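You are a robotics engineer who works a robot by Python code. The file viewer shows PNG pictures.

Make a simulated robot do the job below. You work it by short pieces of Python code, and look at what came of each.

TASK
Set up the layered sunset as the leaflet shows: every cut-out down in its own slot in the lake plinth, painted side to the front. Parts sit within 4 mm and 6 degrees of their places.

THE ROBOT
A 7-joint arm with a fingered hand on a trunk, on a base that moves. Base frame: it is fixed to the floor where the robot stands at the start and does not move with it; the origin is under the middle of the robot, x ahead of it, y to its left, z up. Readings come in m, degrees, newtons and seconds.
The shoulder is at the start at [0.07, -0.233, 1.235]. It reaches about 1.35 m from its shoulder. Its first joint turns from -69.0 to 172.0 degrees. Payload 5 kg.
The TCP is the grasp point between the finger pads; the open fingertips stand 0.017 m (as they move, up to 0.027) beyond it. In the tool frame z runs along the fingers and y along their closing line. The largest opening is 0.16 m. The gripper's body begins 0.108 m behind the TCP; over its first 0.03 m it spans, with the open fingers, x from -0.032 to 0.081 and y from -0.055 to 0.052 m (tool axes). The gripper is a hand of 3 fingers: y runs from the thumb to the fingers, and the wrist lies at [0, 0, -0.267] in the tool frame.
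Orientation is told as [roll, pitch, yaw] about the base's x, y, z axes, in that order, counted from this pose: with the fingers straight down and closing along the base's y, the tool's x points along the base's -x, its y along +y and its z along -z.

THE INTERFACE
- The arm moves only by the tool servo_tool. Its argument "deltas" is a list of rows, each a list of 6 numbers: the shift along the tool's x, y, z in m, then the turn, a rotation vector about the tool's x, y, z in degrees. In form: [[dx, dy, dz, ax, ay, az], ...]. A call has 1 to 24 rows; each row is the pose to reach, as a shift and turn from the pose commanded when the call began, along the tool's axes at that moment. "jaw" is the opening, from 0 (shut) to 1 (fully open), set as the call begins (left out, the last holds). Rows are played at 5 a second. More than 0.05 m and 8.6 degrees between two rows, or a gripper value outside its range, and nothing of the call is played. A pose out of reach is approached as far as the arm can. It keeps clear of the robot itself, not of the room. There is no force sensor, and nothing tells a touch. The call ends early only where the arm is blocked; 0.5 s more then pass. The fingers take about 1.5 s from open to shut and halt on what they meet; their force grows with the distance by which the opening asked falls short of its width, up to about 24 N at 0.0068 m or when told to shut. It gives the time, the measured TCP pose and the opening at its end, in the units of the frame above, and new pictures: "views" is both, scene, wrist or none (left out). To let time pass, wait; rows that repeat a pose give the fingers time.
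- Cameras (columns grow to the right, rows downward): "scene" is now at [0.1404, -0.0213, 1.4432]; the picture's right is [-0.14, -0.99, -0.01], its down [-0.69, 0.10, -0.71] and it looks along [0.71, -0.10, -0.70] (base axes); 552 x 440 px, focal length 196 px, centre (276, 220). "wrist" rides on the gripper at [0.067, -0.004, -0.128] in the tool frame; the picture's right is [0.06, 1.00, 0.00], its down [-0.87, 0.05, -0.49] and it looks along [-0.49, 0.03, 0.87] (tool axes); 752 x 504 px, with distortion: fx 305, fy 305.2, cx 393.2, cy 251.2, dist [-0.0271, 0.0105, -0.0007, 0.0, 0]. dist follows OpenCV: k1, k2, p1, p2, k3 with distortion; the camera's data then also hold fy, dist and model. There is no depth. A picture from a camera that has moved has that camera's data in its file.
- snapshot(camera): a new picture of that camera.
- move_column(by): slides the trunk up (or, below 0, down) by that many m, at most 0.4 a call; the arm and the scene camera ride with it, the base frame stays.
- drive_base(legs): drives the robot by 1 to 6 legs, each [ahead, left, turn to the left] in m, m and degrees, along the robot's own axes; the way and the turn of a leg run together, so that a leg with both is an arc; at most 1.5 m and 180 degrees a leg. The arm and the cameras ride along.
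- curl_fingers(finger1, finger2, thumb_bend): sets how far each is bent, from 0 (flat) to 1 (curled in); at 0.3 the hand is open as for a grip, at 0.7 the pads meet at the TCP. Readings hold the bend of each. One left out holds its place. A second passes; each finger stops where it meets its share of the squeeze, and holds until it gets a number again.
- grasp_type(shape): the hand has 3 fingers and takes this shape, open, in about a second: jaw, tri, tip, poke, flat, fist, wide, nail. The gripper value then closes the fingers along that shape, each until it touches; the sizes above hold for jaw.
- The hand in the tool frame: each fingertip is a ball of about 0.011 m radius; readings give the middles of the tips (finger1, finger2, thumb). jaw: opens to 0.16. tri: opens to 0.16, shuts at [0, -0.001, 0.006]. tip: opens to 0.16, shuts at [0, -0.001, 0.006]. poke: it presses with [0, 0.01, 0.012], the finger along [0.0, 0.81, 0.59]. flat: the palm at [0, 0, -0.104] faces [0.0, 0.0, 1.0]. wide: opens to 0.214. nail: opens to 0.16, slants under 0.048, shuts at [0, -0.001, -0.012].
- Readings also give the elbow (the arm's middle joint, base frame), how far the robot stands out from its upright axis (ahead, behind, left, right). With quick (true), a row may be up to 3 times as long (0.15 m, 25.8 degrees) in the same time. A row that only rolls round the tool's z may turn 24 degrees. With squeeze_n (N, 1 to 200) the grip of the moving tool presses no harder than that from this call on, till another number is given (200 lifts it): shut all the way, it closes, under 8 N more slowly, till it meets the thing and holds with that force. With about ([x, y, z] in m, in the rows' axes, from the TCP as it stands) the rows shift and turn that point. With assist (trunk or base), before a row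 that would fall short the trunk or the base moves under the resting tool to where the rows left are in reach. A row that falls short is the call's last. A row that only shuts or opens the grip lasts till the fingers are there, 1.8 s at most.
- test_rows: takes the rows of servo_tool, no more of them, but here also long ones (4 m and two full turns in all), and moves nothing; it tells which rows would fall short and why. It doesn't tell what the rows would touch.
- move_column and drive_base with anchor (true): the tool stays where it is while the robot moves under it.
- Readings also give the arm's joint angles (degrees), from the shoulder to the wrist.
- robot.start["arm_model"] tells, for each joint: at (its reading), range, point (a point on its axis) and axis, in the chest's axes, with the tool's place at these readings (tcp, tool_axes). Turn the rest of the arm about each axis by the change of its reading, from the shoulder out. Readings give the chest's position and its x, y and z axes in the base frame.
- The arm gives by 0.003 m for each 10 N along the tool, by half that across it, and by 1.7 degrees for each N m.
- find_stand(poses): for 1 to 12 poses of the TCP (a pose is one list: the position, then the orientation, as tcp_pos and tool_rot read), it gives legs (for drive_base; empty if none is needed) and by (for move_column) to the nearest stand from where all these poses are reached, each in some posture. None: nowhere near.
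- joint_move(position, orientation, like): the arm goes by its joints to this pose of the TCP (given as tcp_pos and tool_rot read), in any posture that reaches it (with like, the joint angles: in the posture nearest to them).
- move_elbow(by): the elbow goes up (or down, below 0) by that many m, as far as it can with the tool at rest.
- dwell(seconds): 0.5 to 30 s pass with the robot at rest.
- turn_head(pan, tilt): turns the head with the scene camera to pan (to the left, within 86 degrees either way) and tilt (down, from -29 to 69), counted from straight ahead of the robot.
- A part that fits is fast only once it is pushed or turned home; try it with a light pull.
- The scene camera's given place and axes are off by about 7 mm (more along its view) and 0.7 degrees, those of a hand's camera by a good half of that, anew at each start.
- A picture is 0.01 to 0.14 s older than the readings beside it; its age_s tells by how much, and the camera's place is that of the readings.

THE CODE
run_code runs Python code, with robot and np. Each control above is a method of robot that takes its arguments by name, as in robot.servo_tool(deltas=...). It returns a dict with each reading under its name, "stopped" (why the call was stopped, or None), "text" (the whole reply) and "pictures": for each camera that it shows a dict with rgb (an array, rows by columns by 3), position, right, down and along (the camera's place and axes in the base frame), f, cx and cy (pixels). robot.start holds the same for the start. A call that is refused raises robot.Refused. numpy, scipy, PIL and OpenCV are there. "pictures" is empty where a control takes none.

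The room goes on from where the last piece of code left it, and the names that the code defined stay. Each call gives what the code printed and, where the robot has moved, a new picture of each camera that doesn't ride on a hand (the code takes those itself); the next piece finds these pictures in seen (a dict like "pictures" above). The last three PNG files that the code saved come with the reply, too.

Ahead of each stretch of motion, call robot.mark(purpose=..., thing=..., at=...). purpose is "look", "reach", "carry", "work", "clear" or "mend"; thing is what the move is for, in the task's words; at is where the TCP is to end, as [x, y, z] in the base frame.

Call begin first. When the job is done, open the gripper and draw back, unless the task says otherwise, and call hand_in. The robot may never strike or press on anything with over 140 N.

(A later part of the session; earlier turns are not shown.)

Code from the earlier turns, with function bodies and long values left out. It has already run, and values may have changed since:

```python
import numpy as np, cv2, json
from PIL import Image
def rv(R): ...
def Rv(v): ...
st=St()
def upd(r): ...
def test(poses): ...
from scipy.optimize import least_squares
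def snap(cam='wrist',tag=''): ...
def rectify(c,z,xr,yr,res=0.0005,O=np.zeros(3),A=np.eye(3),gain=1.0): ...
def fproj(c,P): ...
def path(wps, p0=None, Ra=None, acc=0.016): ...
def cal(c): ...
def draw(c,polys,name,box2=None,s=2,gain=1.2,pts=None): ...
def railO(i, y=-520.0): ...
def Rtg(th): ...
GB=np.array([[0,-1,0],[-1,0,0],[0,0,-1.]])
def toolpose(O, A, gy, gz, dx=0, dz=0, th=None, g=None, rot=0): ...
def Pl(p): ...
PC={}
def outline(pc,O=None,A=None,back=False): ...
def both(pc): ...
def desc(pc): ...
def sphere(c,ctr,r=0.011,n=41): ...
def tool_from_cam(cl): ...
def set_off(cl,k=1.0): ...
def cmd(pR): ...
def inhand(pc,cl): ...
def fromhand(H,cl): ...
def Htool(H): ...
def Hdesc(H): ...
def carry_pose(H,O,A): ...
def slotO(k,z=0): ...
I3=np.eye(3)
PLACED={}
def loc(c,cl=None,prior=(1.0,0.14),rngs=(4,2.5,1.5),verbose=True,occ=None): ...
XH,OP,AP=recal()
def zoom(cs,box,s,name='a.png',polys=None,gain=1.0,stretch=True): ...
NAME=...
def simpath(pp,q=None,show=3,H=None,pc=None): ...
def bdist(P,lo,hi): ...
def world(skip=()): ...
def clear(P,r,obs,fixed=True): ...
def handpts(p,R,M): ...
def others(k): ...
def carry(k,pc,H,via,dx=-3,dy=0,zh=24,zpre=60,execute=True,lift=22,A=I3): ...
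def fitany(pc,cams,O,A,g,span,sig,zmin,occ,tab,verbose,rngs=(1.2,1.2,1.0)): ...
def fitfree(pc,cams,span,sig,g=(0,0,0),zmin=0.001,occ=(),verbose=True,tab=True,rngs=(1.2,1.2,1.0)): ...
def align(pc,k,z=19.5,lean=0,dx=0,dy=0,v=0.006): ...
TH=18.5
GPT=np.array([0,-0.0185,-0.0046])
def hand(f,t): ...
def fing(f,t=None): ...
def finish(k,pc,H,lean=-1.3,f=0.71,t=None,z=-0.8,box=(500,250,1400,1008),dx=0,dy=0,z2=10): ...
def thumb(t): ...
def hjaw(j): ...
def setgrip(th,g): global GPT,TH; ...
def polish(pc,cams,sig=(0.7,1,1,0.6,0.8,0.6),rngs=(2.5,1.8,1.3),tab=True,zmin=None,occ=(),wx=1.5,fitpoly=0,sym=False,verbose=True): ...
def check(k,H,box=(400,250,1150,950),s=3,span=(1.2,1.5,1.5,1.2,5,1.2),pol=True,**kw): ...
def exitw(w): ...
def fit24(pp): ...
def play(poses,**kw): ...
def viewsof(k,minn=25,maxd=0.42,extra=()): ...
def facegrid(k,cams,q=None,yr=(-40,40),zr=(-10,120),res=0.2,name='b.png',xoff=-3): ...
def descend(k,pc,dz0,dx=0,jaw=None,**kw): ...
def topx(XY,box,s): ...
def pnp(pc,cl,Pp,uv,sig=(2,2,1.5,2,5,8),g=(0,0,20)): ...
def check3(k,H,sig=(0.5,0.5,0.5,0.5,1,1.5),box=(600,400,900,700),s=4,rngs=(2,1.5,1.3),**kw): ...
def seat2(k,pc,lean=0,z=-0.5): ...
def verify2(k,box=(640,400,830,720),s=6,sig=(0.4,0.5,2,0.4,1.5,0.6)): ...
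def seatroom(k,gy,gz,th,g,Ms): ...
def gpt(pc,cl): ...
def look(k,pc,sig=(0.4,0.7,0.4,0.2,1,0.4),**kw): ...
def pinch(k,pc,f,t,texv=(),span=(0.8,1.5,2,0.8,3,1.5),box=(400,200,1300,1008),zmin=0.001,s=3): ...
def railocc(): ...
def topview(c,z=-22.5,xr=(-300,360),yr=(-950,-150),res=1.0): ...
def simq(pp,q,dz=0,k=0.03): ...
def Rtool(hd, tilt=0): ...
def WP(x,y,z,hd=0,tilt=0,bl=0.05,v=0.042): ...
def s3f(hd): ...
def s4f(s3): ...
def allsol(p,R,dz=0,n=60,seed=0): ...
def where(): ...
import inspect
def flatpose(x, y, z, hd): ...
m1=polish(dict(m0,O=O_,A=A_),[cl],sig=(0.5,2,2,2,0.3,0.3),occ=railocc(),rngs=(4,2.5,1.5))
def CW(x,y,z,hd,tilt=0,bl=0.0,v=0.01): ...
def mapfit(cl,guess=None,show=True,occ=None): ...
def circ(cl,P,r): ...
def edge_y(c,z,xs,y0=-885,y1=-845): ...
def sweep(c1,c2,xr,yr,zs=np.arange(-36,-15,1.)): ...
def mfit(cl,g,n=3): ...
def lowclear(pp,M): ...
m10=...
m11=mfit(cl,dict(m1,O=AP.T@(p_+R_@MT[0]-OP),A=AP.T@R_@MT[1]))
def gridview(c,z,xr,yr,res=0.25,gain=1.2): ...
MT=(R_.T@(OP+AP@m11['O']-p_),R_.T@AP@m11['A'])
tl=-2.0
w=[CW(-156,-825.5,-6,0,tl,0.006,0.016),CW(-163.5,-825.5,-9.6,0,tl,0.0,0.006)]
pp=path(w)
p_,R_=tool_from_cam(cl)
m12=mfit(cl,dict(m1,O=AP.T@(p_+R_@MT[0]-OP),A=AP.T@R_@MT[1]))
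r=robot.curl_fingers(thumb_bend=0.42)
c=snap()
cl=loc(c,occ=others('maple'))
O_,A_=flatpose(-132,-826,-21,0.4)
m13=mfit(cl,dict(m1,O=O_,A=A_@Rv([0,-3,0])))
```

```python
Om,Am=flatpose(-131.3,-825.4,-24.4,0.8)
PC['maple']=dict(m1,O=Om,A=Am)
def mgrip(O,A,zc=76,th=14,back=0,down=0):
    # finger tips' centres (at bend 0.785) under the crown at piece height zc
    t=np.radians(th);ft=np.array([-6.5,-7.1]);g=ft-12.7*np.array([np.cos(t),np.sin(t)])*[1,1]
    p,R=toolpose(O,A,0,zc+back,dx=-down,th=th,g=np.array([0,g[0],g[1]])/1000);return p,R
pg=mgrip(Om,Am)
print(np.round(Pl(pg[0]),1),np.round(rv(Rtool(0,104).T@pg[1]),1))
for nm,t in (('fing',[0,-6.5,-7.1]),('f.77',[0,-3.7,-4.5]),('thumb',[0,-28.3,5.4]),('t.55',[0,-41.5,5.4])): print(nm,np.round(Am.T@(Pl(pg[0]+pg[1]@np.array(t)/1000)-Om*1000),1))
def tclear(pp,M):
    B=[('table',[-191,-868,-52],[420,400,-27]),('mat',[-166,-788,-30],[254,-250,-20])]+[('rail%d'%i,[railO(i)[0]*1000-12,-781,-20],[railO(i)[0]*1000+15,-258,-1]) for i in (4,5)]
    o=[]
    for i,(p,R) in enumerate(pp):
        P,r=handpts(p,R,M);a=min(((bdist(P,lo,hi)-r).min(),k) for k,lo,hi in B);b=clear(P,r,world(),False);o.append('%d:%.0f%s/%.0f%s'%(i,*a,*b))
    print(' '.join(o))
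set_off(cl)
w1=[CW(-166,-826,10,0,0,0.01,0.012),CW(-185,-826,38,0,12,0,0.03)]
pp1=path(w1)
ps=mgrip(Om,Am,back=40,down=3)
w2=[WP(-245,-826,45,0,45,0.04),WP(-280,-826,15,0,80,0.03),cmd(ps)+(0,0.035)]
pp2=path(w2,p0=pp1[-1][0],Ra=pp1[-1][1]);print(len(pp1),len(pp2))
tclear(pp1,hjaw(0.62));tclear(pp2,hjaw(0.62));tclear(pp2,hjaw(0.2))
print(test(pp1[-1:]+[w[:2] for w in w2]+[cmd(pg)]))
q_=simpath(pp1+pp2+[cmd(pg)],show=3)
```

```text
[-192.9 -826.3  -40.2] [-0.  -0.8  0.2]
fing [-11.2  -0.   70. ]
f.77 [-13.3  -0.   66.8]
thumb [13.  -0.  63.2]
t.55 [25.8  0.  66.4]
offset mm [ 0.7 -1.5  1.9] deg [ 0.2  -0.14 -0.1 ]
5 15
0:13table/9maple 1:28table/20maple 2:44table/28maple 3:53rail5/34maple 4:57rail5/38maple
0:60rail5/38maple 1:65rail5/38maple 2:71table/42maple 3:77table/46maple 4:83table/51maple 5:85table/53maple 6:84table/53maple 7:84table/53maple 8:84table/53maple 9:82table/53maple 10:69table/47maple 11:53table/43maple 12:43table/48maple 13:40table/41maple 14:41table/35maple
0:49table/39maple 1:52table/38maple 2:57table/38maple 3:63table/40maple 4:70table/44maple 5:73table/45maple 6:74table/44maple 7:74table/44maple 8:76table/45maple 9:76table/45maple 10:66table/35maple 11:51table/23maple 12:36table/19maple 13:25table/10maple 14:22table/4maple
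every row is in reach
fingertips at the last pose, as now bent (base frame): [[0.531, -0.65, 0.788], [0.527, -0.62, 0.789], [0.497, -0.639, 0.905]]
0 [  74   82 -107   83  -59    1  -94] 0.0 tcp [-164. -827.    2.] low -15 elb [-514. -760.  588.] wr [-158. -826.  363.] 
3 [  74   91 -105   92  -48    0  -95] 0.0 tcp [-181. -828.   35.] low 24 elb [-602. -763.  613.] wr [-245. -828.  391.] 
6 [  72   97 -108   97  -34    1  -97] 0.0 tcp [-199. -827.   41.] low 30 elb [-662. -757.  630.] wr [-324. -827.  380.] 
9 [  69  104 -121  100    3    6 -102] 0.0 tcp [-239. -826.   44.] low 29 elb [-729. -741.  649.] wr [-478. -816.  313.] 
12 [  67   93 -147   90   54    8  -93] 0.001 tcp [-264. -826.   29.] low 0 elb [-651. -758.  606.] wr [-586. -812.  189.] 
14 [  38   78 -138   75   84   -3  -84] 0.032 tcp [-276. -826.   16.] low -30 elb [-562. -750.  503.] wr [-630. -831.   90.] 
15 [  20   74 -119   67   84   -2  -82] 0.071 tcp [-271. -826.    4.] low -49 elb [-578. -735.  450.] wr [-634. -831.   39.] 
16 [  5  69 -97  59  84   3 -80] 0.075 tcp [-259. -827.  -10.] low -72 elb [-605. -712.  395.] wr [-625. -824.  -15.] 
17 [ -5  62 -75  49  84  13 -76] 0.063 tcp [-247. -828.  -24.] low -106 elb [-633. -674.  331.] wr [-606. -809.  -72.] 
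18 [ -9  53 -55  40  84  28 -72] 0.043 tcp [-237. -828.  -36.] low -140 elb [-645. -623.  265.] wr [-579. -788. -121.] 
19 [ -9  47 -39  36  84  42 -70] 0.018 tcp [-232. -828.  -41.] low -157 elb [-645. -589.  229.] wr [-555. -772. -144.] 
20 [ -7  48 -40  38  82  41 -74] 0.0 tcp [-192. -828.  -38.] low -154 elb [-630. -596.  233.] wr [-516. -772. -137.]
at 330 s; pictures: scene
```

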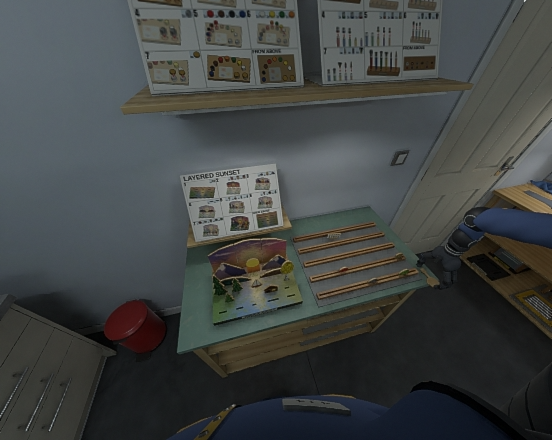

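```python
def mgrip(O,A,zc=76,th=14,back=0,down=0):
    R=AP@A@GB@Rtg(th).T
    return OP+AP@(O+A@np.array([-12.7-down,0,zc+back])/1000)-R@np.array([0,-6.5,-7.1])/1000,R
pg=mgrip(Om,Am)
for nm,t in (('fing',[0,-6.5,-7.1]),('f.77',[0,-3.7,-4.5]),('thumb',[0,-28.3,5.4]),('t.55',[0,-41.5,5.4])): print(nm,np.round(Am.T@(Pl(pg[0]+pg[1]@np.array(t)/1000)-Om*1000),1))
robot.mark(purpose='reach',thing='maple tree cut-out',at=list(map(float,pg[0])))
w1=[CW(-164,-826,8,0,-1,0.01,0.008),CW(-182,-826,36,0,10,0,0.03)]
play(path(w1))
c=snap();cl=loc(c,occ=others('maple'))
m14=mfit(cl,PC['maple'])
draw(cl,[outline(m14,back=True)],'a.png',s=2)
```

```text
fing [-12.7  -0.   76. ]
f.77 [-14.8  -0.   72.8]
thumb [11.5 -0.  69.1]
t.55 [24.3 -0.  72.3]
t 331.5 p [ 0.5207 -0.6351  0.9181] err mm [-0.4  2.6  1.2] deg [0.12 0.17 0.09] w 0.1105
loc n 0 227 med 0.095 x [1.08 0.3  0.04 0.03 0.03 0.11]
tcp [-183.2 -824.7   37.1] tips z [20.8, 21.9, 44.3] in piece [[43.7, -12.2, 106.4], [45.0, 17.4, 104.4], [70.3, -0.3, -16.4]]
hd 0.7 pitch -1.4 roll -0.1 tab end [-114.5 -825.5  -26. ] COM [-178.5 -826.2  -24.4] top [-223.1 -826.7  -23.3] w 0.1105
at 332 s; pictures: scene, a.png
```

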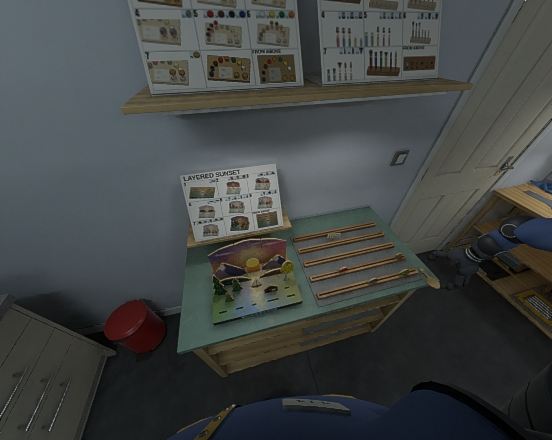

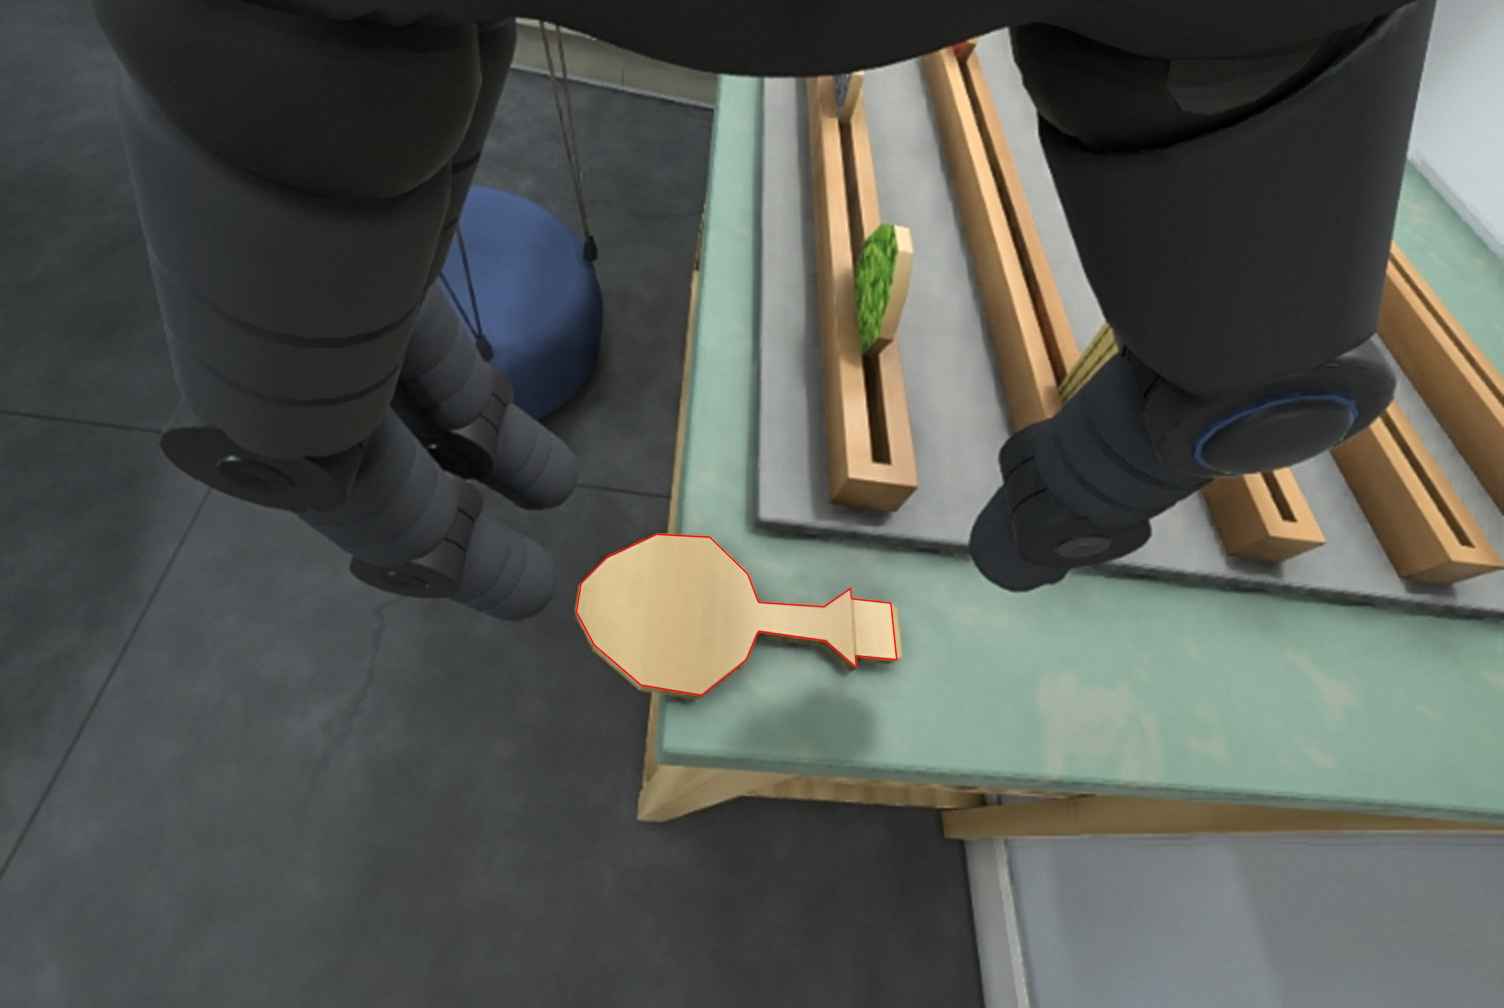

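```python
Om,Am=flatpose(-131.5,-825.7,-24.4,0.7);PC['maple']=dict(m1,O=Om,A=Am)
pg=mgrip(Om,Am);ps=mgrip(Om,Am,back=60,down=3)
w2=[WP(-245,-826,45,0,45,0.04),WP(-288,-826,18,0,80,0.03),cmd(ps)+(0,0.035)]
pp2=path(w2);print(len(pp2));tclear(pp2,hjaw(0.3))
tt=test(pp2);print(tt)
if tt.startswith('every row'):
    play(pp2,jaw=0.3,squeeze_n=16)
    print(st.last['joint angles'],st.last['elbow'])
    c=snap();draw(cal(c),[outline(PC['maple']),outline(PC['maple'],back=True)],'a.png',s=2)
```

```text
15
0:49table/36maple 1:52table/35maple 2:57table/36maple 3:64table/39maple 4:71table/43maple 5:76table/46maple 6:78table/47maple 7:80table/48maple 8:83table/51maple 9:85table/53maple 10:79table/48maple 11:68table/39maple 12:57table/37maple 13:50table/35maple 14:48table/31maple
every row is in reach
fingertips at the last pose, as now bent (base frame): [[0.466, -0.658, 0.783], [0.461, -0.628, 0.784], [0.432, -0.647, 0.904]]
t 338.3 p [ 0.4441 -0.6437  0.8346] err mm [-0.5  3.2 -1.6] deg [0.01 0.26 0.09] w 0.0483
[-14.8, 47.3, -32.6, 41.0, 83.7, 44.9, -74.0] [0.0001, -0.451, 1.1197]
at 338 s; pictures: scene, a.png
```

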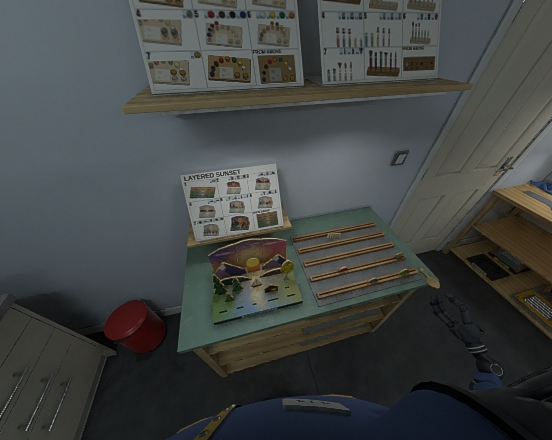

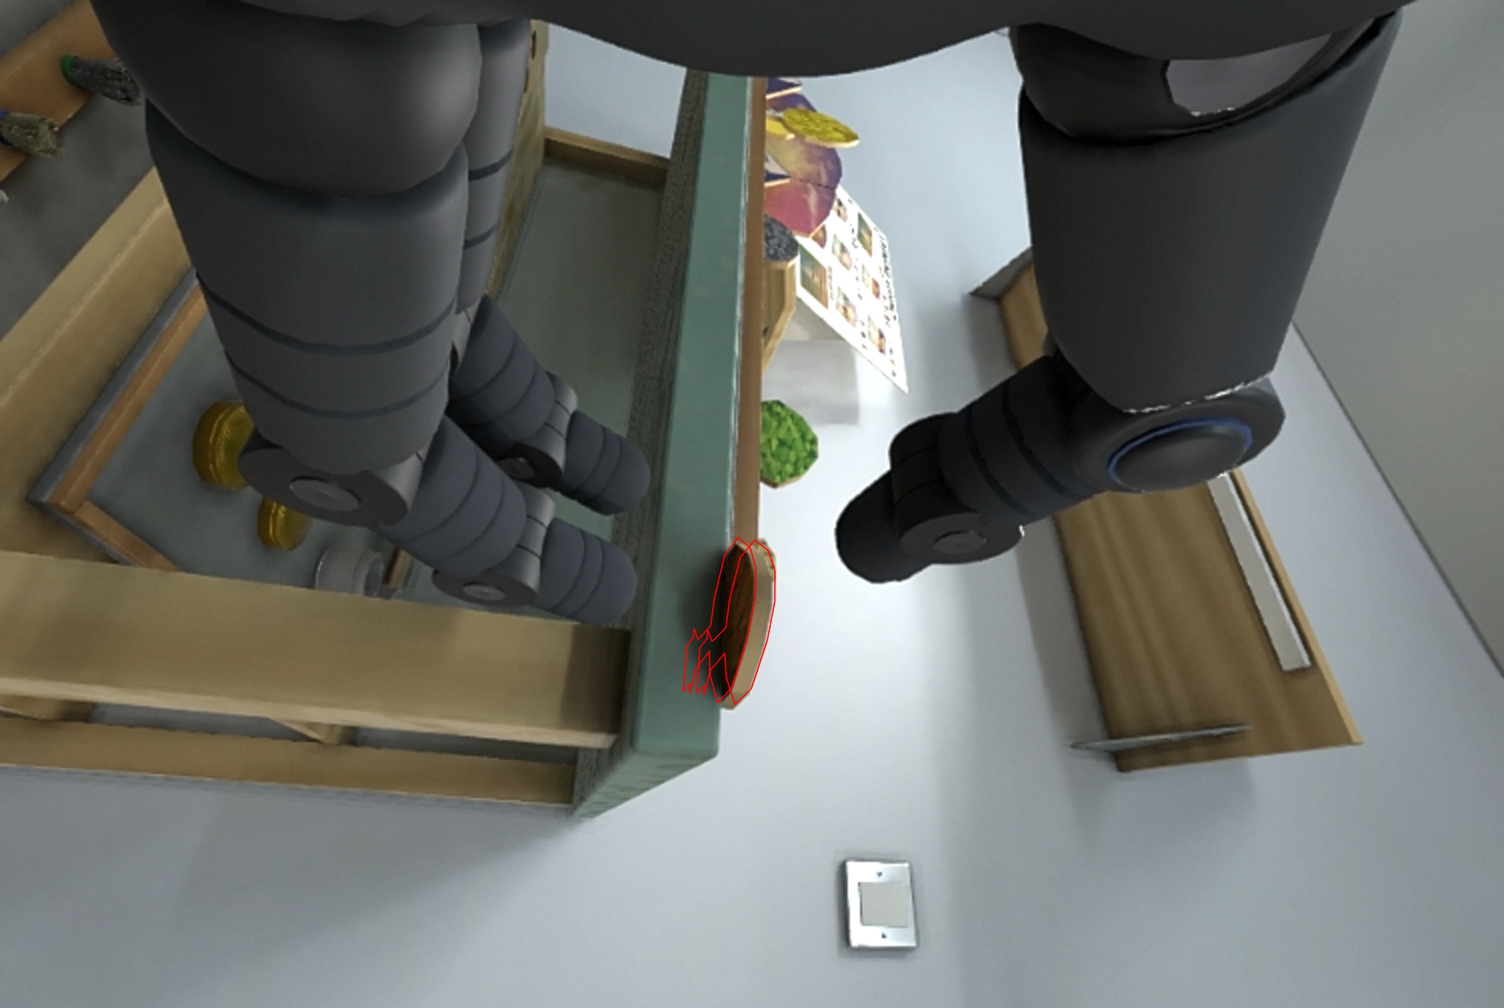

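```python
fing(0.77,0.54)
c=snap();cc=cal(c);set_off(cc,0)
p1=mgrip(Om,Am,zc=77.5,back=14,down=3.5)
play(path([p1+(0,0.02)]))
c=snap();cc=cal(c)
p_,R_=tool_from_cam(cc);tips=np.array(st.last['fingertips'])
print([np.round(Am.T@(Pl(p_+R_@t)-Om*1000),1).tolist() for t in tips])
edge=np.array([[-191.5,-868,-27.4],[-191.5,-700,-27.4]])/1000
zoom([cc],(560,420,960,860),6,'a.png',polys=[[outline(PC['maple']),outline(PC['maple'],back=True),(edge,(0,255,0))]+[(sphere(cc,Pl(p_+R_@t)/1000,0.0097),(0,255,255)) for t in tips]],gain=1.3)
zoom([cc],(560,420,960,860),6,'b.png',gain=1.3)
```

```text
bend [0.74, 0.74, 0.54] tips [[0.0152, 0.0051, -0.0015], [-0.0149, 0.0047, -0.0003], [-0.001, -0.0439, 0.0046]] w 0.0367 
offset mm [-0. -0. -0.] deg [0. 0. 0.]
t 341.3 p [ 0.4885 -0.6381  0.8349] err mm [0.5 2.2 1.1] deg [ 0.21  0.12 -0.  ] w 0.0287
[[-17.0, -12.5, 88.7], [-17.4, 18.1, 88.3], [23.5, 3.3, 88.9]]
at 341 s; pictures: scene, a.png, b.png
```

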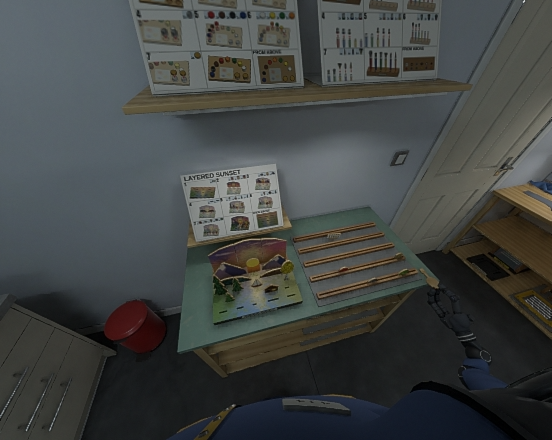

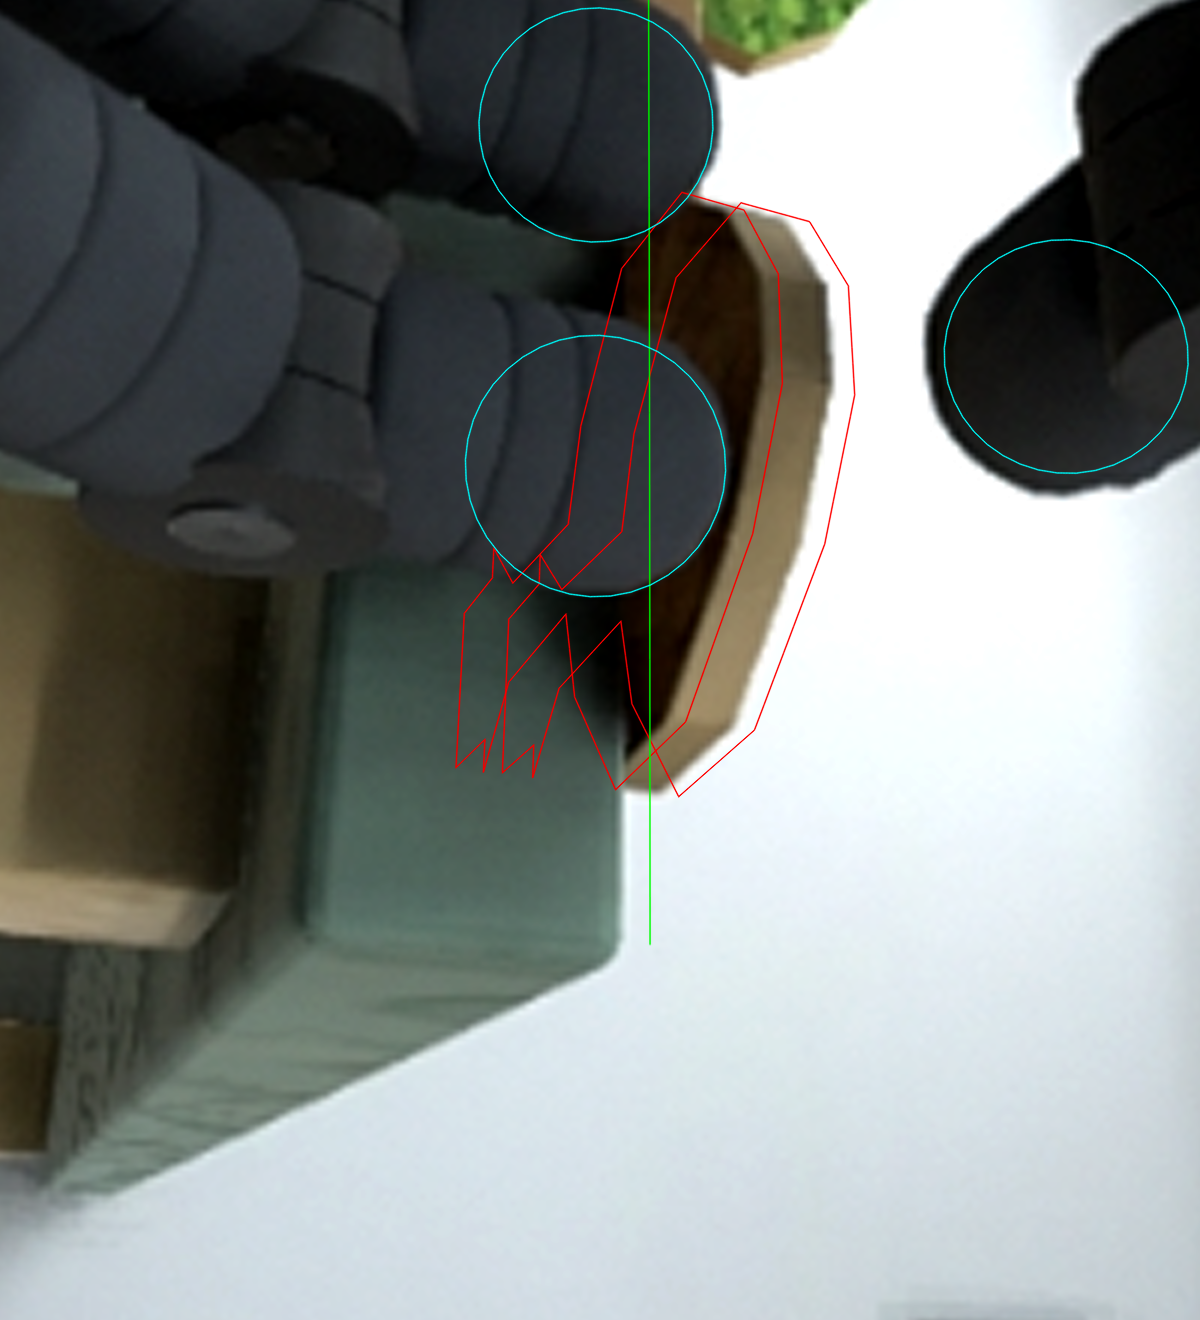

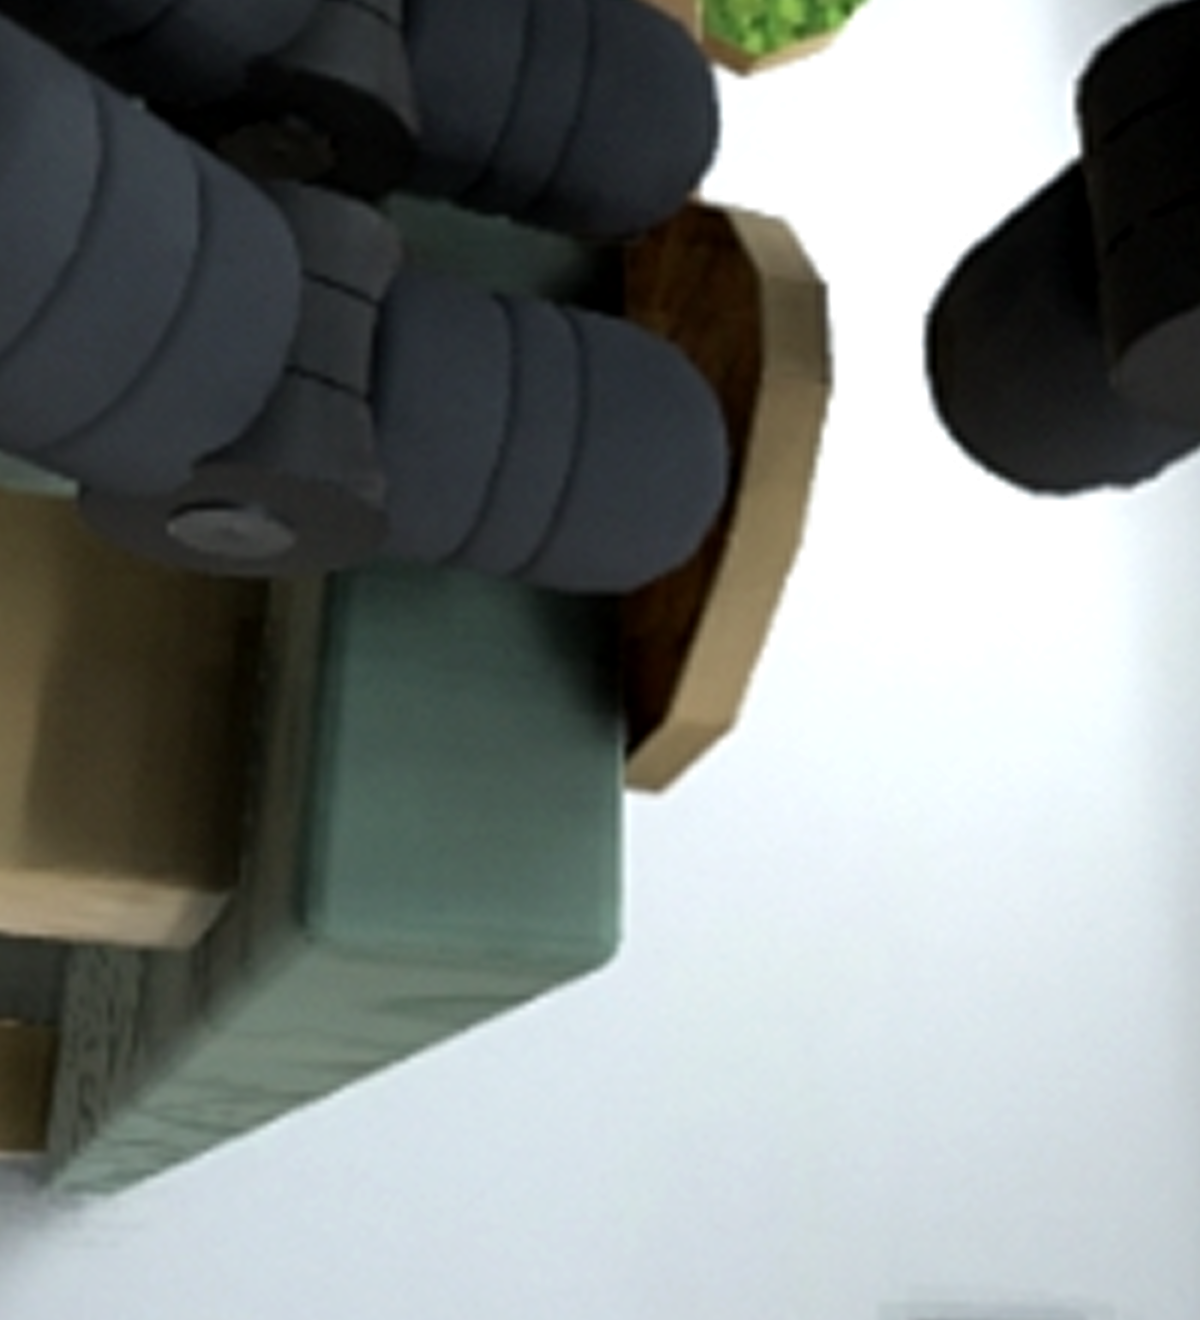

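```python
pts=[((3,-26.89,50.78),(660,793)),((3,-25.42,69.33),(738,725)),((3,-14.64,84.8),(804,540)),((3,-4.82,91.62),(832,385)),((3,4.82,91.62),(826,283)),((3,14.64,84.8),(785,218)),((-3,-25.42,69.33),(668,717)),((-3,-4.82,91.62),(762,375)),((-3,4.82,91.62),(757,272)),((-3,14.64,84.8),(722,208))]
P=np.array([p for p,_ in pts])/1000@Am.T+Om;U=np.array([u for _,u in pts],float)
U=np.c_[752-(U[:,0]+1680)/6-0.5,504-(U[:,1]+1260)/6-0.5]
def fitcam(cc,P,U):
    def f(x):
        c2=dict(cc,position=cc['position']+x/1000);return np.r_[(fproj(c2,P)-U).ravel()/0.4,x/2.5]
    s=least_squares(f,np.zeros(3));print(np.round(s.x,2),np.round(s.fun[:-3]*0.4,1));return dict(cc,position=cc['position']+s.x/1000)
c2=fitcam(cc,P,U)
p_,R_=tool_from_cam(c2);print([np.round(Am.T@(Pl(p_+R_@t)-Om*1000),1).tolist() for t in tips],st.last['bend'],tips)
set_off(c2)
```

```text
[-0.66 -0.47  1.52] [-0.1  0.3  0.7  0.1  0.2  0.2 -0.1 -0.9 -0.2  0.2 -0.8  0.   0.4  0.1
  0.3 -0.6 -0.   0.4 -0.4  0.3]
[[-15.5, -13.0, 89.3], [-15.9, 17.6, 89.0], [25.0, 2.8, 89.5]] [0.77, 0.77, 0.54] [[ 0.015  -0.0046 -0.005 ]
 [-0.0156 -0.004  -0.0047]
 [-0.001  -0.0439  0.0046]]
offset mm [ 0.6 -2.  -2.1] deg [-0.25 -0.08 -0.12]
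at 341 s; pictures: none, as the robot has not moved
```

```python
p2=cmd(mgrip(Om,Am,zc=77,back=0,down=0.8))
play(path([p2+(0,0.008)]))
fing(0.77,0.62)
fing(0.85)
c=snap();cc=cal(c)
print(st.last['bend'],st.last['fingertips'])
zoom([cc],(560,420,960,860),6,'a.png',polys=[[outline(PC['maple']),outline(PC['maple'],back=True),(edge,(0,255,0))]],gain=1.3)
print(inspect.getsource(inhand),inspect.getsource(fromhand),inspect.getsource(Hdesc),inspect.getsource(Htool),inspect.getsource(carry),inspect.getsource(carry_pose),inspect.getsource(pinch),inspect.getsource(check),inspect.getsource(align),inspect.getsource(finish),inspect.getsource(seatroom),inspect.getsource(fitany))
```

```text
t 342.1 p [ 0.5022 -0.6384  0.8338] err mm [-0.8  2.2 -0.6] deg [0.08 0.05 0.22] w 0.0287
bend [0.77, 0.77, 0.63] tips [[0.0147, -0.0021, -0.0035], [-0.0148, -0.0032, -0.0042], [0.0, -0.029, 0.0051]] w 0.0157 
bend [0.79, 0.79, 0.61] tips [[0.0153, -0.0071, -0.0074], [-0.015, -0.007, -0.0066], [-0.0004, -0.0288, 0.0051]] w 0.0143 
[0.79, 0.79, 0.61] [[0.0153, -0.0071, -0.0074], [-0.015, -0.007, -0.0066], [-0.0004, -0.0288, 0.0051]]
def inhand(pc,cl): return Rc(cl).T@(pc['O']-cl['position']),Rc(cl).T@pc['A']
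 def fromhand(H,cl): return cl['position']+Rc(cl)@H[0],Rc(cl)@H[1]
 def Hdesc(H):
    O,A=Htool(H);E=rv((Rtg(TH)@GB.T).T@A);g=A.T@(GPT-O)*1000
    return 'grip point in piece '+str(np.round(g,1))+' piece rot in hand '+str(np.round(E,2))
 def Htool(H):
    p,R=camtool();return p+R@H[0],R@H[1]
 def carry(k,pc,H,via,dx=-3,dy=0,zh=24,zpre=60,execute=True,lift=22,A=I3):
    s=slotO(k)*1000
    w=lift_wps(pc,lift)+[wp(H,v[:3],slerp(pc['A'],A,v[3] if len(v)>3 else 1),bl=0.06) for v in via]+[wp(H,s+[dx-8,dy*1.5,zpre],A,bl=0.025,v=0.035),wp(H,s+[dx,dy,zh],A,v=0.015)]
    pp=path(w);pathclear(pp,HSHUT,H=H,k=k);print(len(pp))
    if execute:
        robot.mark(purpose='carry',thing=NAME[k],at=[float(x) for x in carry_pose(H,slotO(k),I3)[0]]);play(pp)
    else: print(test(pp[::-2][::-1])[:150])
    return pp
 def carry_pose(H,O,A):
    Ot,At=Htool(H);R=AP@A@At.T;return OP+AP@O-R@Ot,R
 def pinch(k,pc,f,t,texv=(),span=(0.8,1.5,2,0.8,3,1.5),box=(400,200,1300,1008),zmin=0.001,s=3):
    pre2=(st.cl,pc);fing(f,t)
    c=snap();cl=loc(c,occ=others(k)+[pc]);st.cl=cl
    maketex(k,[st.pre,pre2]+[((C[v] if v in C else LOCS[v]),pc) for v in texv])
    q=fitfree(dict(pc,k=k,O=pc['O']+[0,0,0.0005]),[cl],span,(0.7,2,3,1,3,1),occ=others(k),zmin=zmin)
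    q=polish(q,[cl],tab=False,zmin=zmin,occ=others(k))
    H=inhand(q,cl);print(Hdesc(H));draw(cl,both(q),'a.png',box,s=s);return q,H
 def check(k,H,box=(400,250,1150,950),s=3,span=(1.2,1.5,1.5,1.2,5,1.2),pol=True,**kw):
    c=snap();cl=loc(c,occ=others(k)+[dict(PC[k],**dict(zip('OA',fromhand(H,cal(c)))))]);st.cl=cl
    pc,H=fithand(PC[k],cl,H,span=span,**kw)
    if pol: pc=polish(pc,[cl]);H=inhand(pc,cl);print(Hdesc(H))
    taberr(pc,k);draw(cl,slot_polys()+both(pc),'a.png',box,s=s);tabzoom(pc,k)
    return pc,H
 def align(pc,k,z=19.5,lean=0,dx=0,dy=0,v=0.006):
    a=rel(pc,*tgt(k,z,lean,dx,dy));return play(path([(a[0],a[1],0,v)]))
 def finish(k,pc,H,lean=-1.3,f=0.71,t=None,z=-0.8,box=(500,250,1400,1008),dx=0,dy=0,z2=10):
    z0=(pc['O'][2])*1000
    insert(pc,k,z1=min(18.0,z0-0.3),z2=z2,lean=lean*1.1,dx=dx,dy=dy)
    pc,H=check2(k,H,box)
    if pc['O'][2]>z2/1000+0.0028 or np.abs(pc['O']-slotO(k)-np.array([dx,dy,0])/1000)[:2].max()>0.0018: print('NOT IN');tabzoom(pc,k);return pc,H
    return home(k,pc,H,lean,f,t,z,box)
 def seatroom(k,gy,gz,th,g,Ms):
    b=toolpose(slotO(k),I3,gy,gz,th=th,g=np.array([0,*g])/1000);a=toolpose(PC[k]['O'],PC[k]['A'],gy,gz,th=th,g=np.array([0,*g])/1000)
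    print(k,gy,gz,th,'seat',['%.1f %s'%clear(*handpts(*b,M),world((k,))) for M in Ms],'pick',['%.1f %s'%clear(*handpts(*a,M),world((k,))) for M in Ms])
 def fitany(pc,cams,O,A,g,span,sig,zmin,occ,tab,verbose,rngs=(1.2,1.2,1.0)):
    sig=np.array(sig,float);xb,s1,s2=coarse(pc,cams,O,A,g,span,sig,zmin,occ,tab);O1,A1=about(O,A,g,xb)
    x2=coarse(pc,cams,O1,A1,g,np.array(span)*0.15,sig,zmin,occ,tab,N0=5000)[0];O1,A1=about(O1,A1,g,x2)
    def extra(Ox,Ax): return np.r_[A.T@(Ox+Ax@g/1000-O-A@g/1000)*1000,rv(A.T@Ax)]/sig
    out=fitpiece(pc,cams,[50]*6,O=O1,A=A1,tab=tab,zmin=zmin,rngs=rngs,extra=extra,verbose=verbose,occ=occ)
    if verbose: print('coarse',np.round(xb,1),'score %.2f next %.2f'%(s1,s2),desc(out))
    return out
at 344 s; pictures: scene, a.png
```

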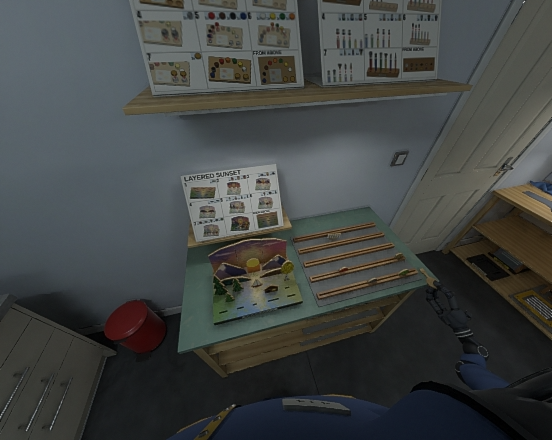

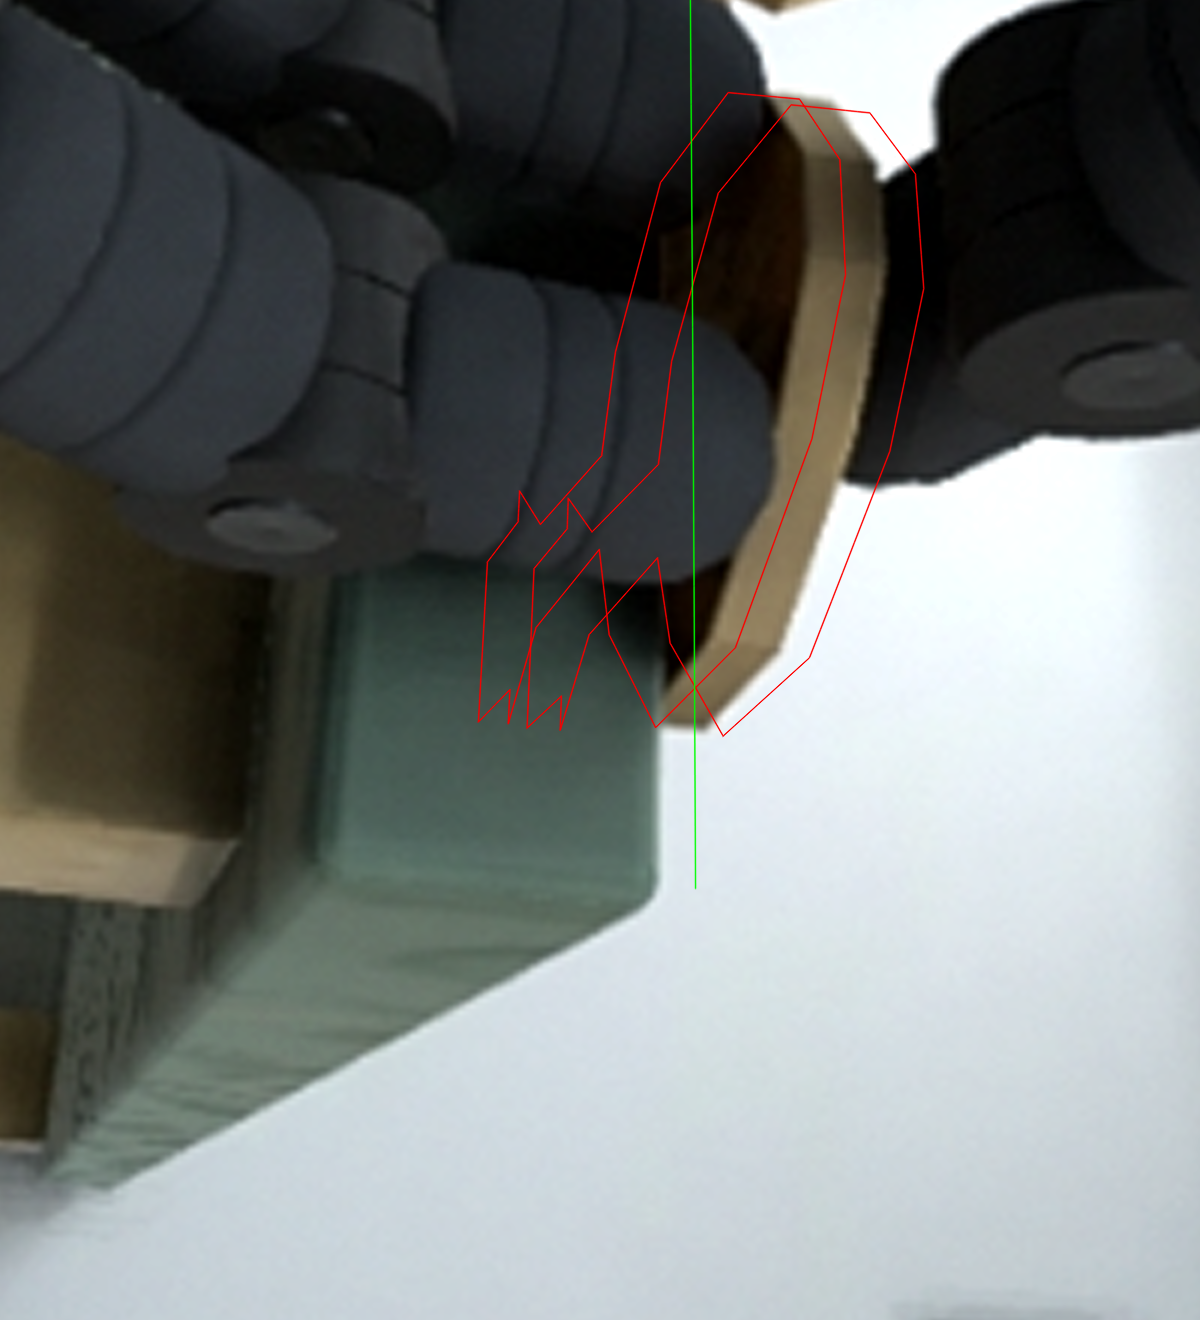

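```python
k='maple'
Hn=None
w=[(st.p+AP@np.array([-2,0,22])/1000,st.R,0.01,0.01),WP(-215,-815,45,0,100,0,0.03)]
pp=path(w);tt=test(pp);print(len(pp),tt[:60])
robot.mark(purpose='carry',thing=NAME[k],at=list(map(float,toolpose(slotO(k),I3,0,74,th=23,g=np.array([0,-18.5,-4.6])/1000)[0])))
if tt.startswith('every row'):
    play(pp)
    c=snap();cc=cal(c)
    setgrip(23,(-18.5,-2.0))
    p_,R_=tool_from_cam(cc)
    A_=AP.T@R_@(Rtg(TH)@GB.T);O_=AP.T@(p_+R_@GPT-OP)-A_@np.array([0,0,0.074])
    g=dict(m1,O=O_,A=A_)
    draw(cc,both(g),'a.png',s=2);print(st.last['bend'],st.last['joint angles'])
```

```text
5 every row is in reach
fingertips at the last pose, as now be
t 346.6 p [ 0.4858 -0.6264  0.9236] err mm [-0.6  2.3 -0.4] deg [0.31 0.12 0.1 ] w 0.0143
[0.79, 0.79, 0.62] [-30.6, 61.4, -26.0, 71.1, 69.6, 31.5, -93.0]
at 347 s; pictures: scene, a.png
```

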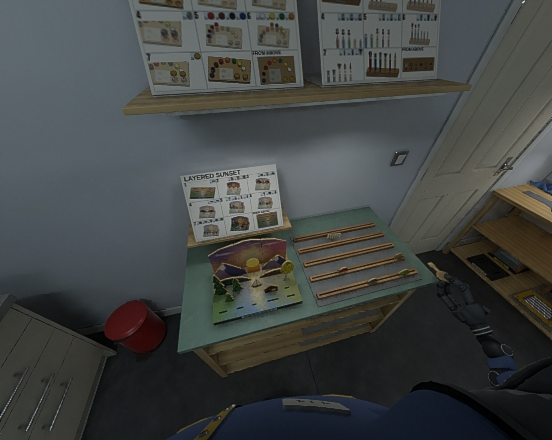

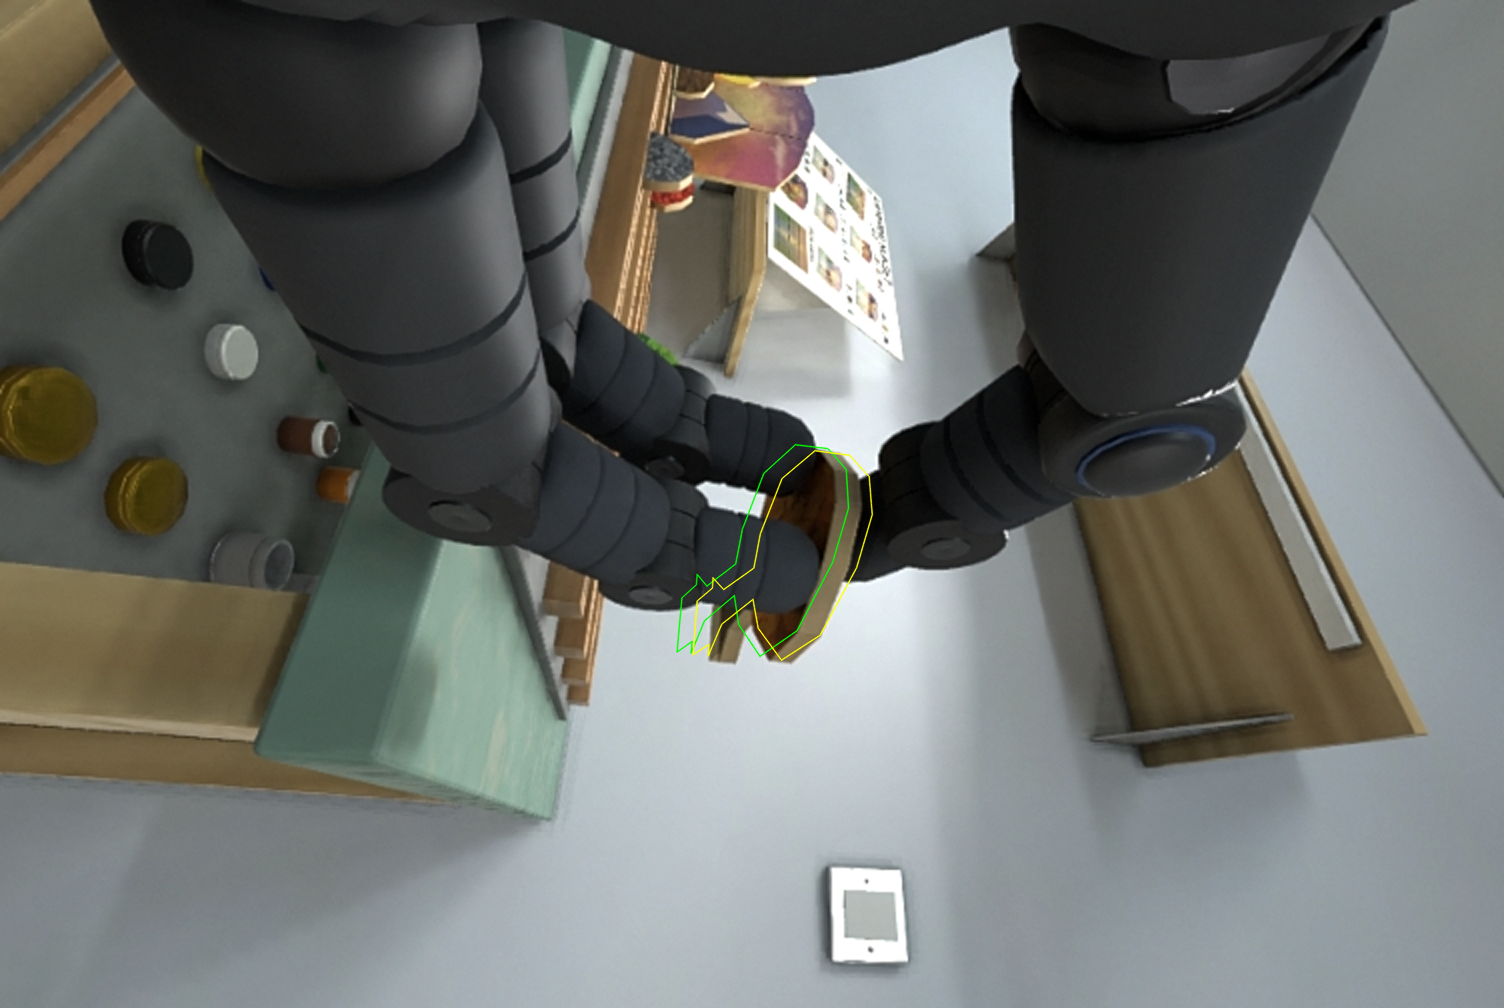

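```python
setgrip(15.5,(-18,-3))
A_=AP.T@R_@(Rtg(TH)@GB.T);O_=AP.T@(p_+R_@GPT-OP)-A_@np.array([0,0,0.074])
g=dict(m1,O=O_,A=A_);g.pop('k',None)
q=fitfree(g,[cc],(2,2,3,2,5,2),(2,2,3,2,5,2),g=(0,0,74),zmin=None)
q=polish(q,[cc]);H=inhand(q,cc);print(Hdesc(H))
zoom([cc],(620,400,940,700),8,'a.png',polys=[both(q)],gain=1.3)
print(desc(PLACED['birch']),np.round(np.array(PLACED['birch']['poly']),0).tolist())
for lean in (0,-2,-4):
    a=carry_pose(H,slotO(k),Rv([0,lean,0]));print(lean,['%.1f %s'%clear(*handpts(*a,M),world((k,))) for M in (hand(0.79,0.62),hand(0.72,0.62),hand(0.79,0.59))])
```

```text
fit n [94] med 0.22 inl 0.87 x [ 0.92  1.37 -2.18  0.54  0.13 -1.03] sd [0.24 0.32 0.73 0.31 0.18 0.39]
coarse [-0.3 -0.6  0.1 -2.6 -0.3  0.2] score 4.79 next 4.57 O [-145.9 -815.2   56.8] rot [ -0.41 -84.62  -1.97]
polish n [(94, 13)] med 0.26 x [-0.11 -0.11  0.35 -0.1  -0.06  0.21] O [-146.3 -815.3   56.7] rot [ -0.65 -84.68  -1.87]
grip point in piece [-0.6 -0.1 75.7] piece rot in hand [-1.64 -0.23 -0.54]
O [ -20. -150.    0.] rot [0. 0. 0.] [[15.0, 0.0], [6.0, 11.0], [5.0, 54.0], [17.0, 61.0], [30.0, 83.0], [29.0, 113.0], [17.0, 138.0], [5.0, 151.0], [-5.0, 151.0], [-17.0, 138.0], [-29.0, 113.0], [-30.0, 83.0], [-17.0, 61.0], [-5.0, 54.0], [-6.0, 11.0], [-15.0, 0.0]]
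0 ['-2.4 birch', '-2.4 birch', '-4.9 birch']
-2 ['2.4 birch', '2.4 birch', '-0.0 birch']
-4 ['7.2 birch', '7.2 birch', '4.9 birch']
at 347 s; pictures: a.png
```

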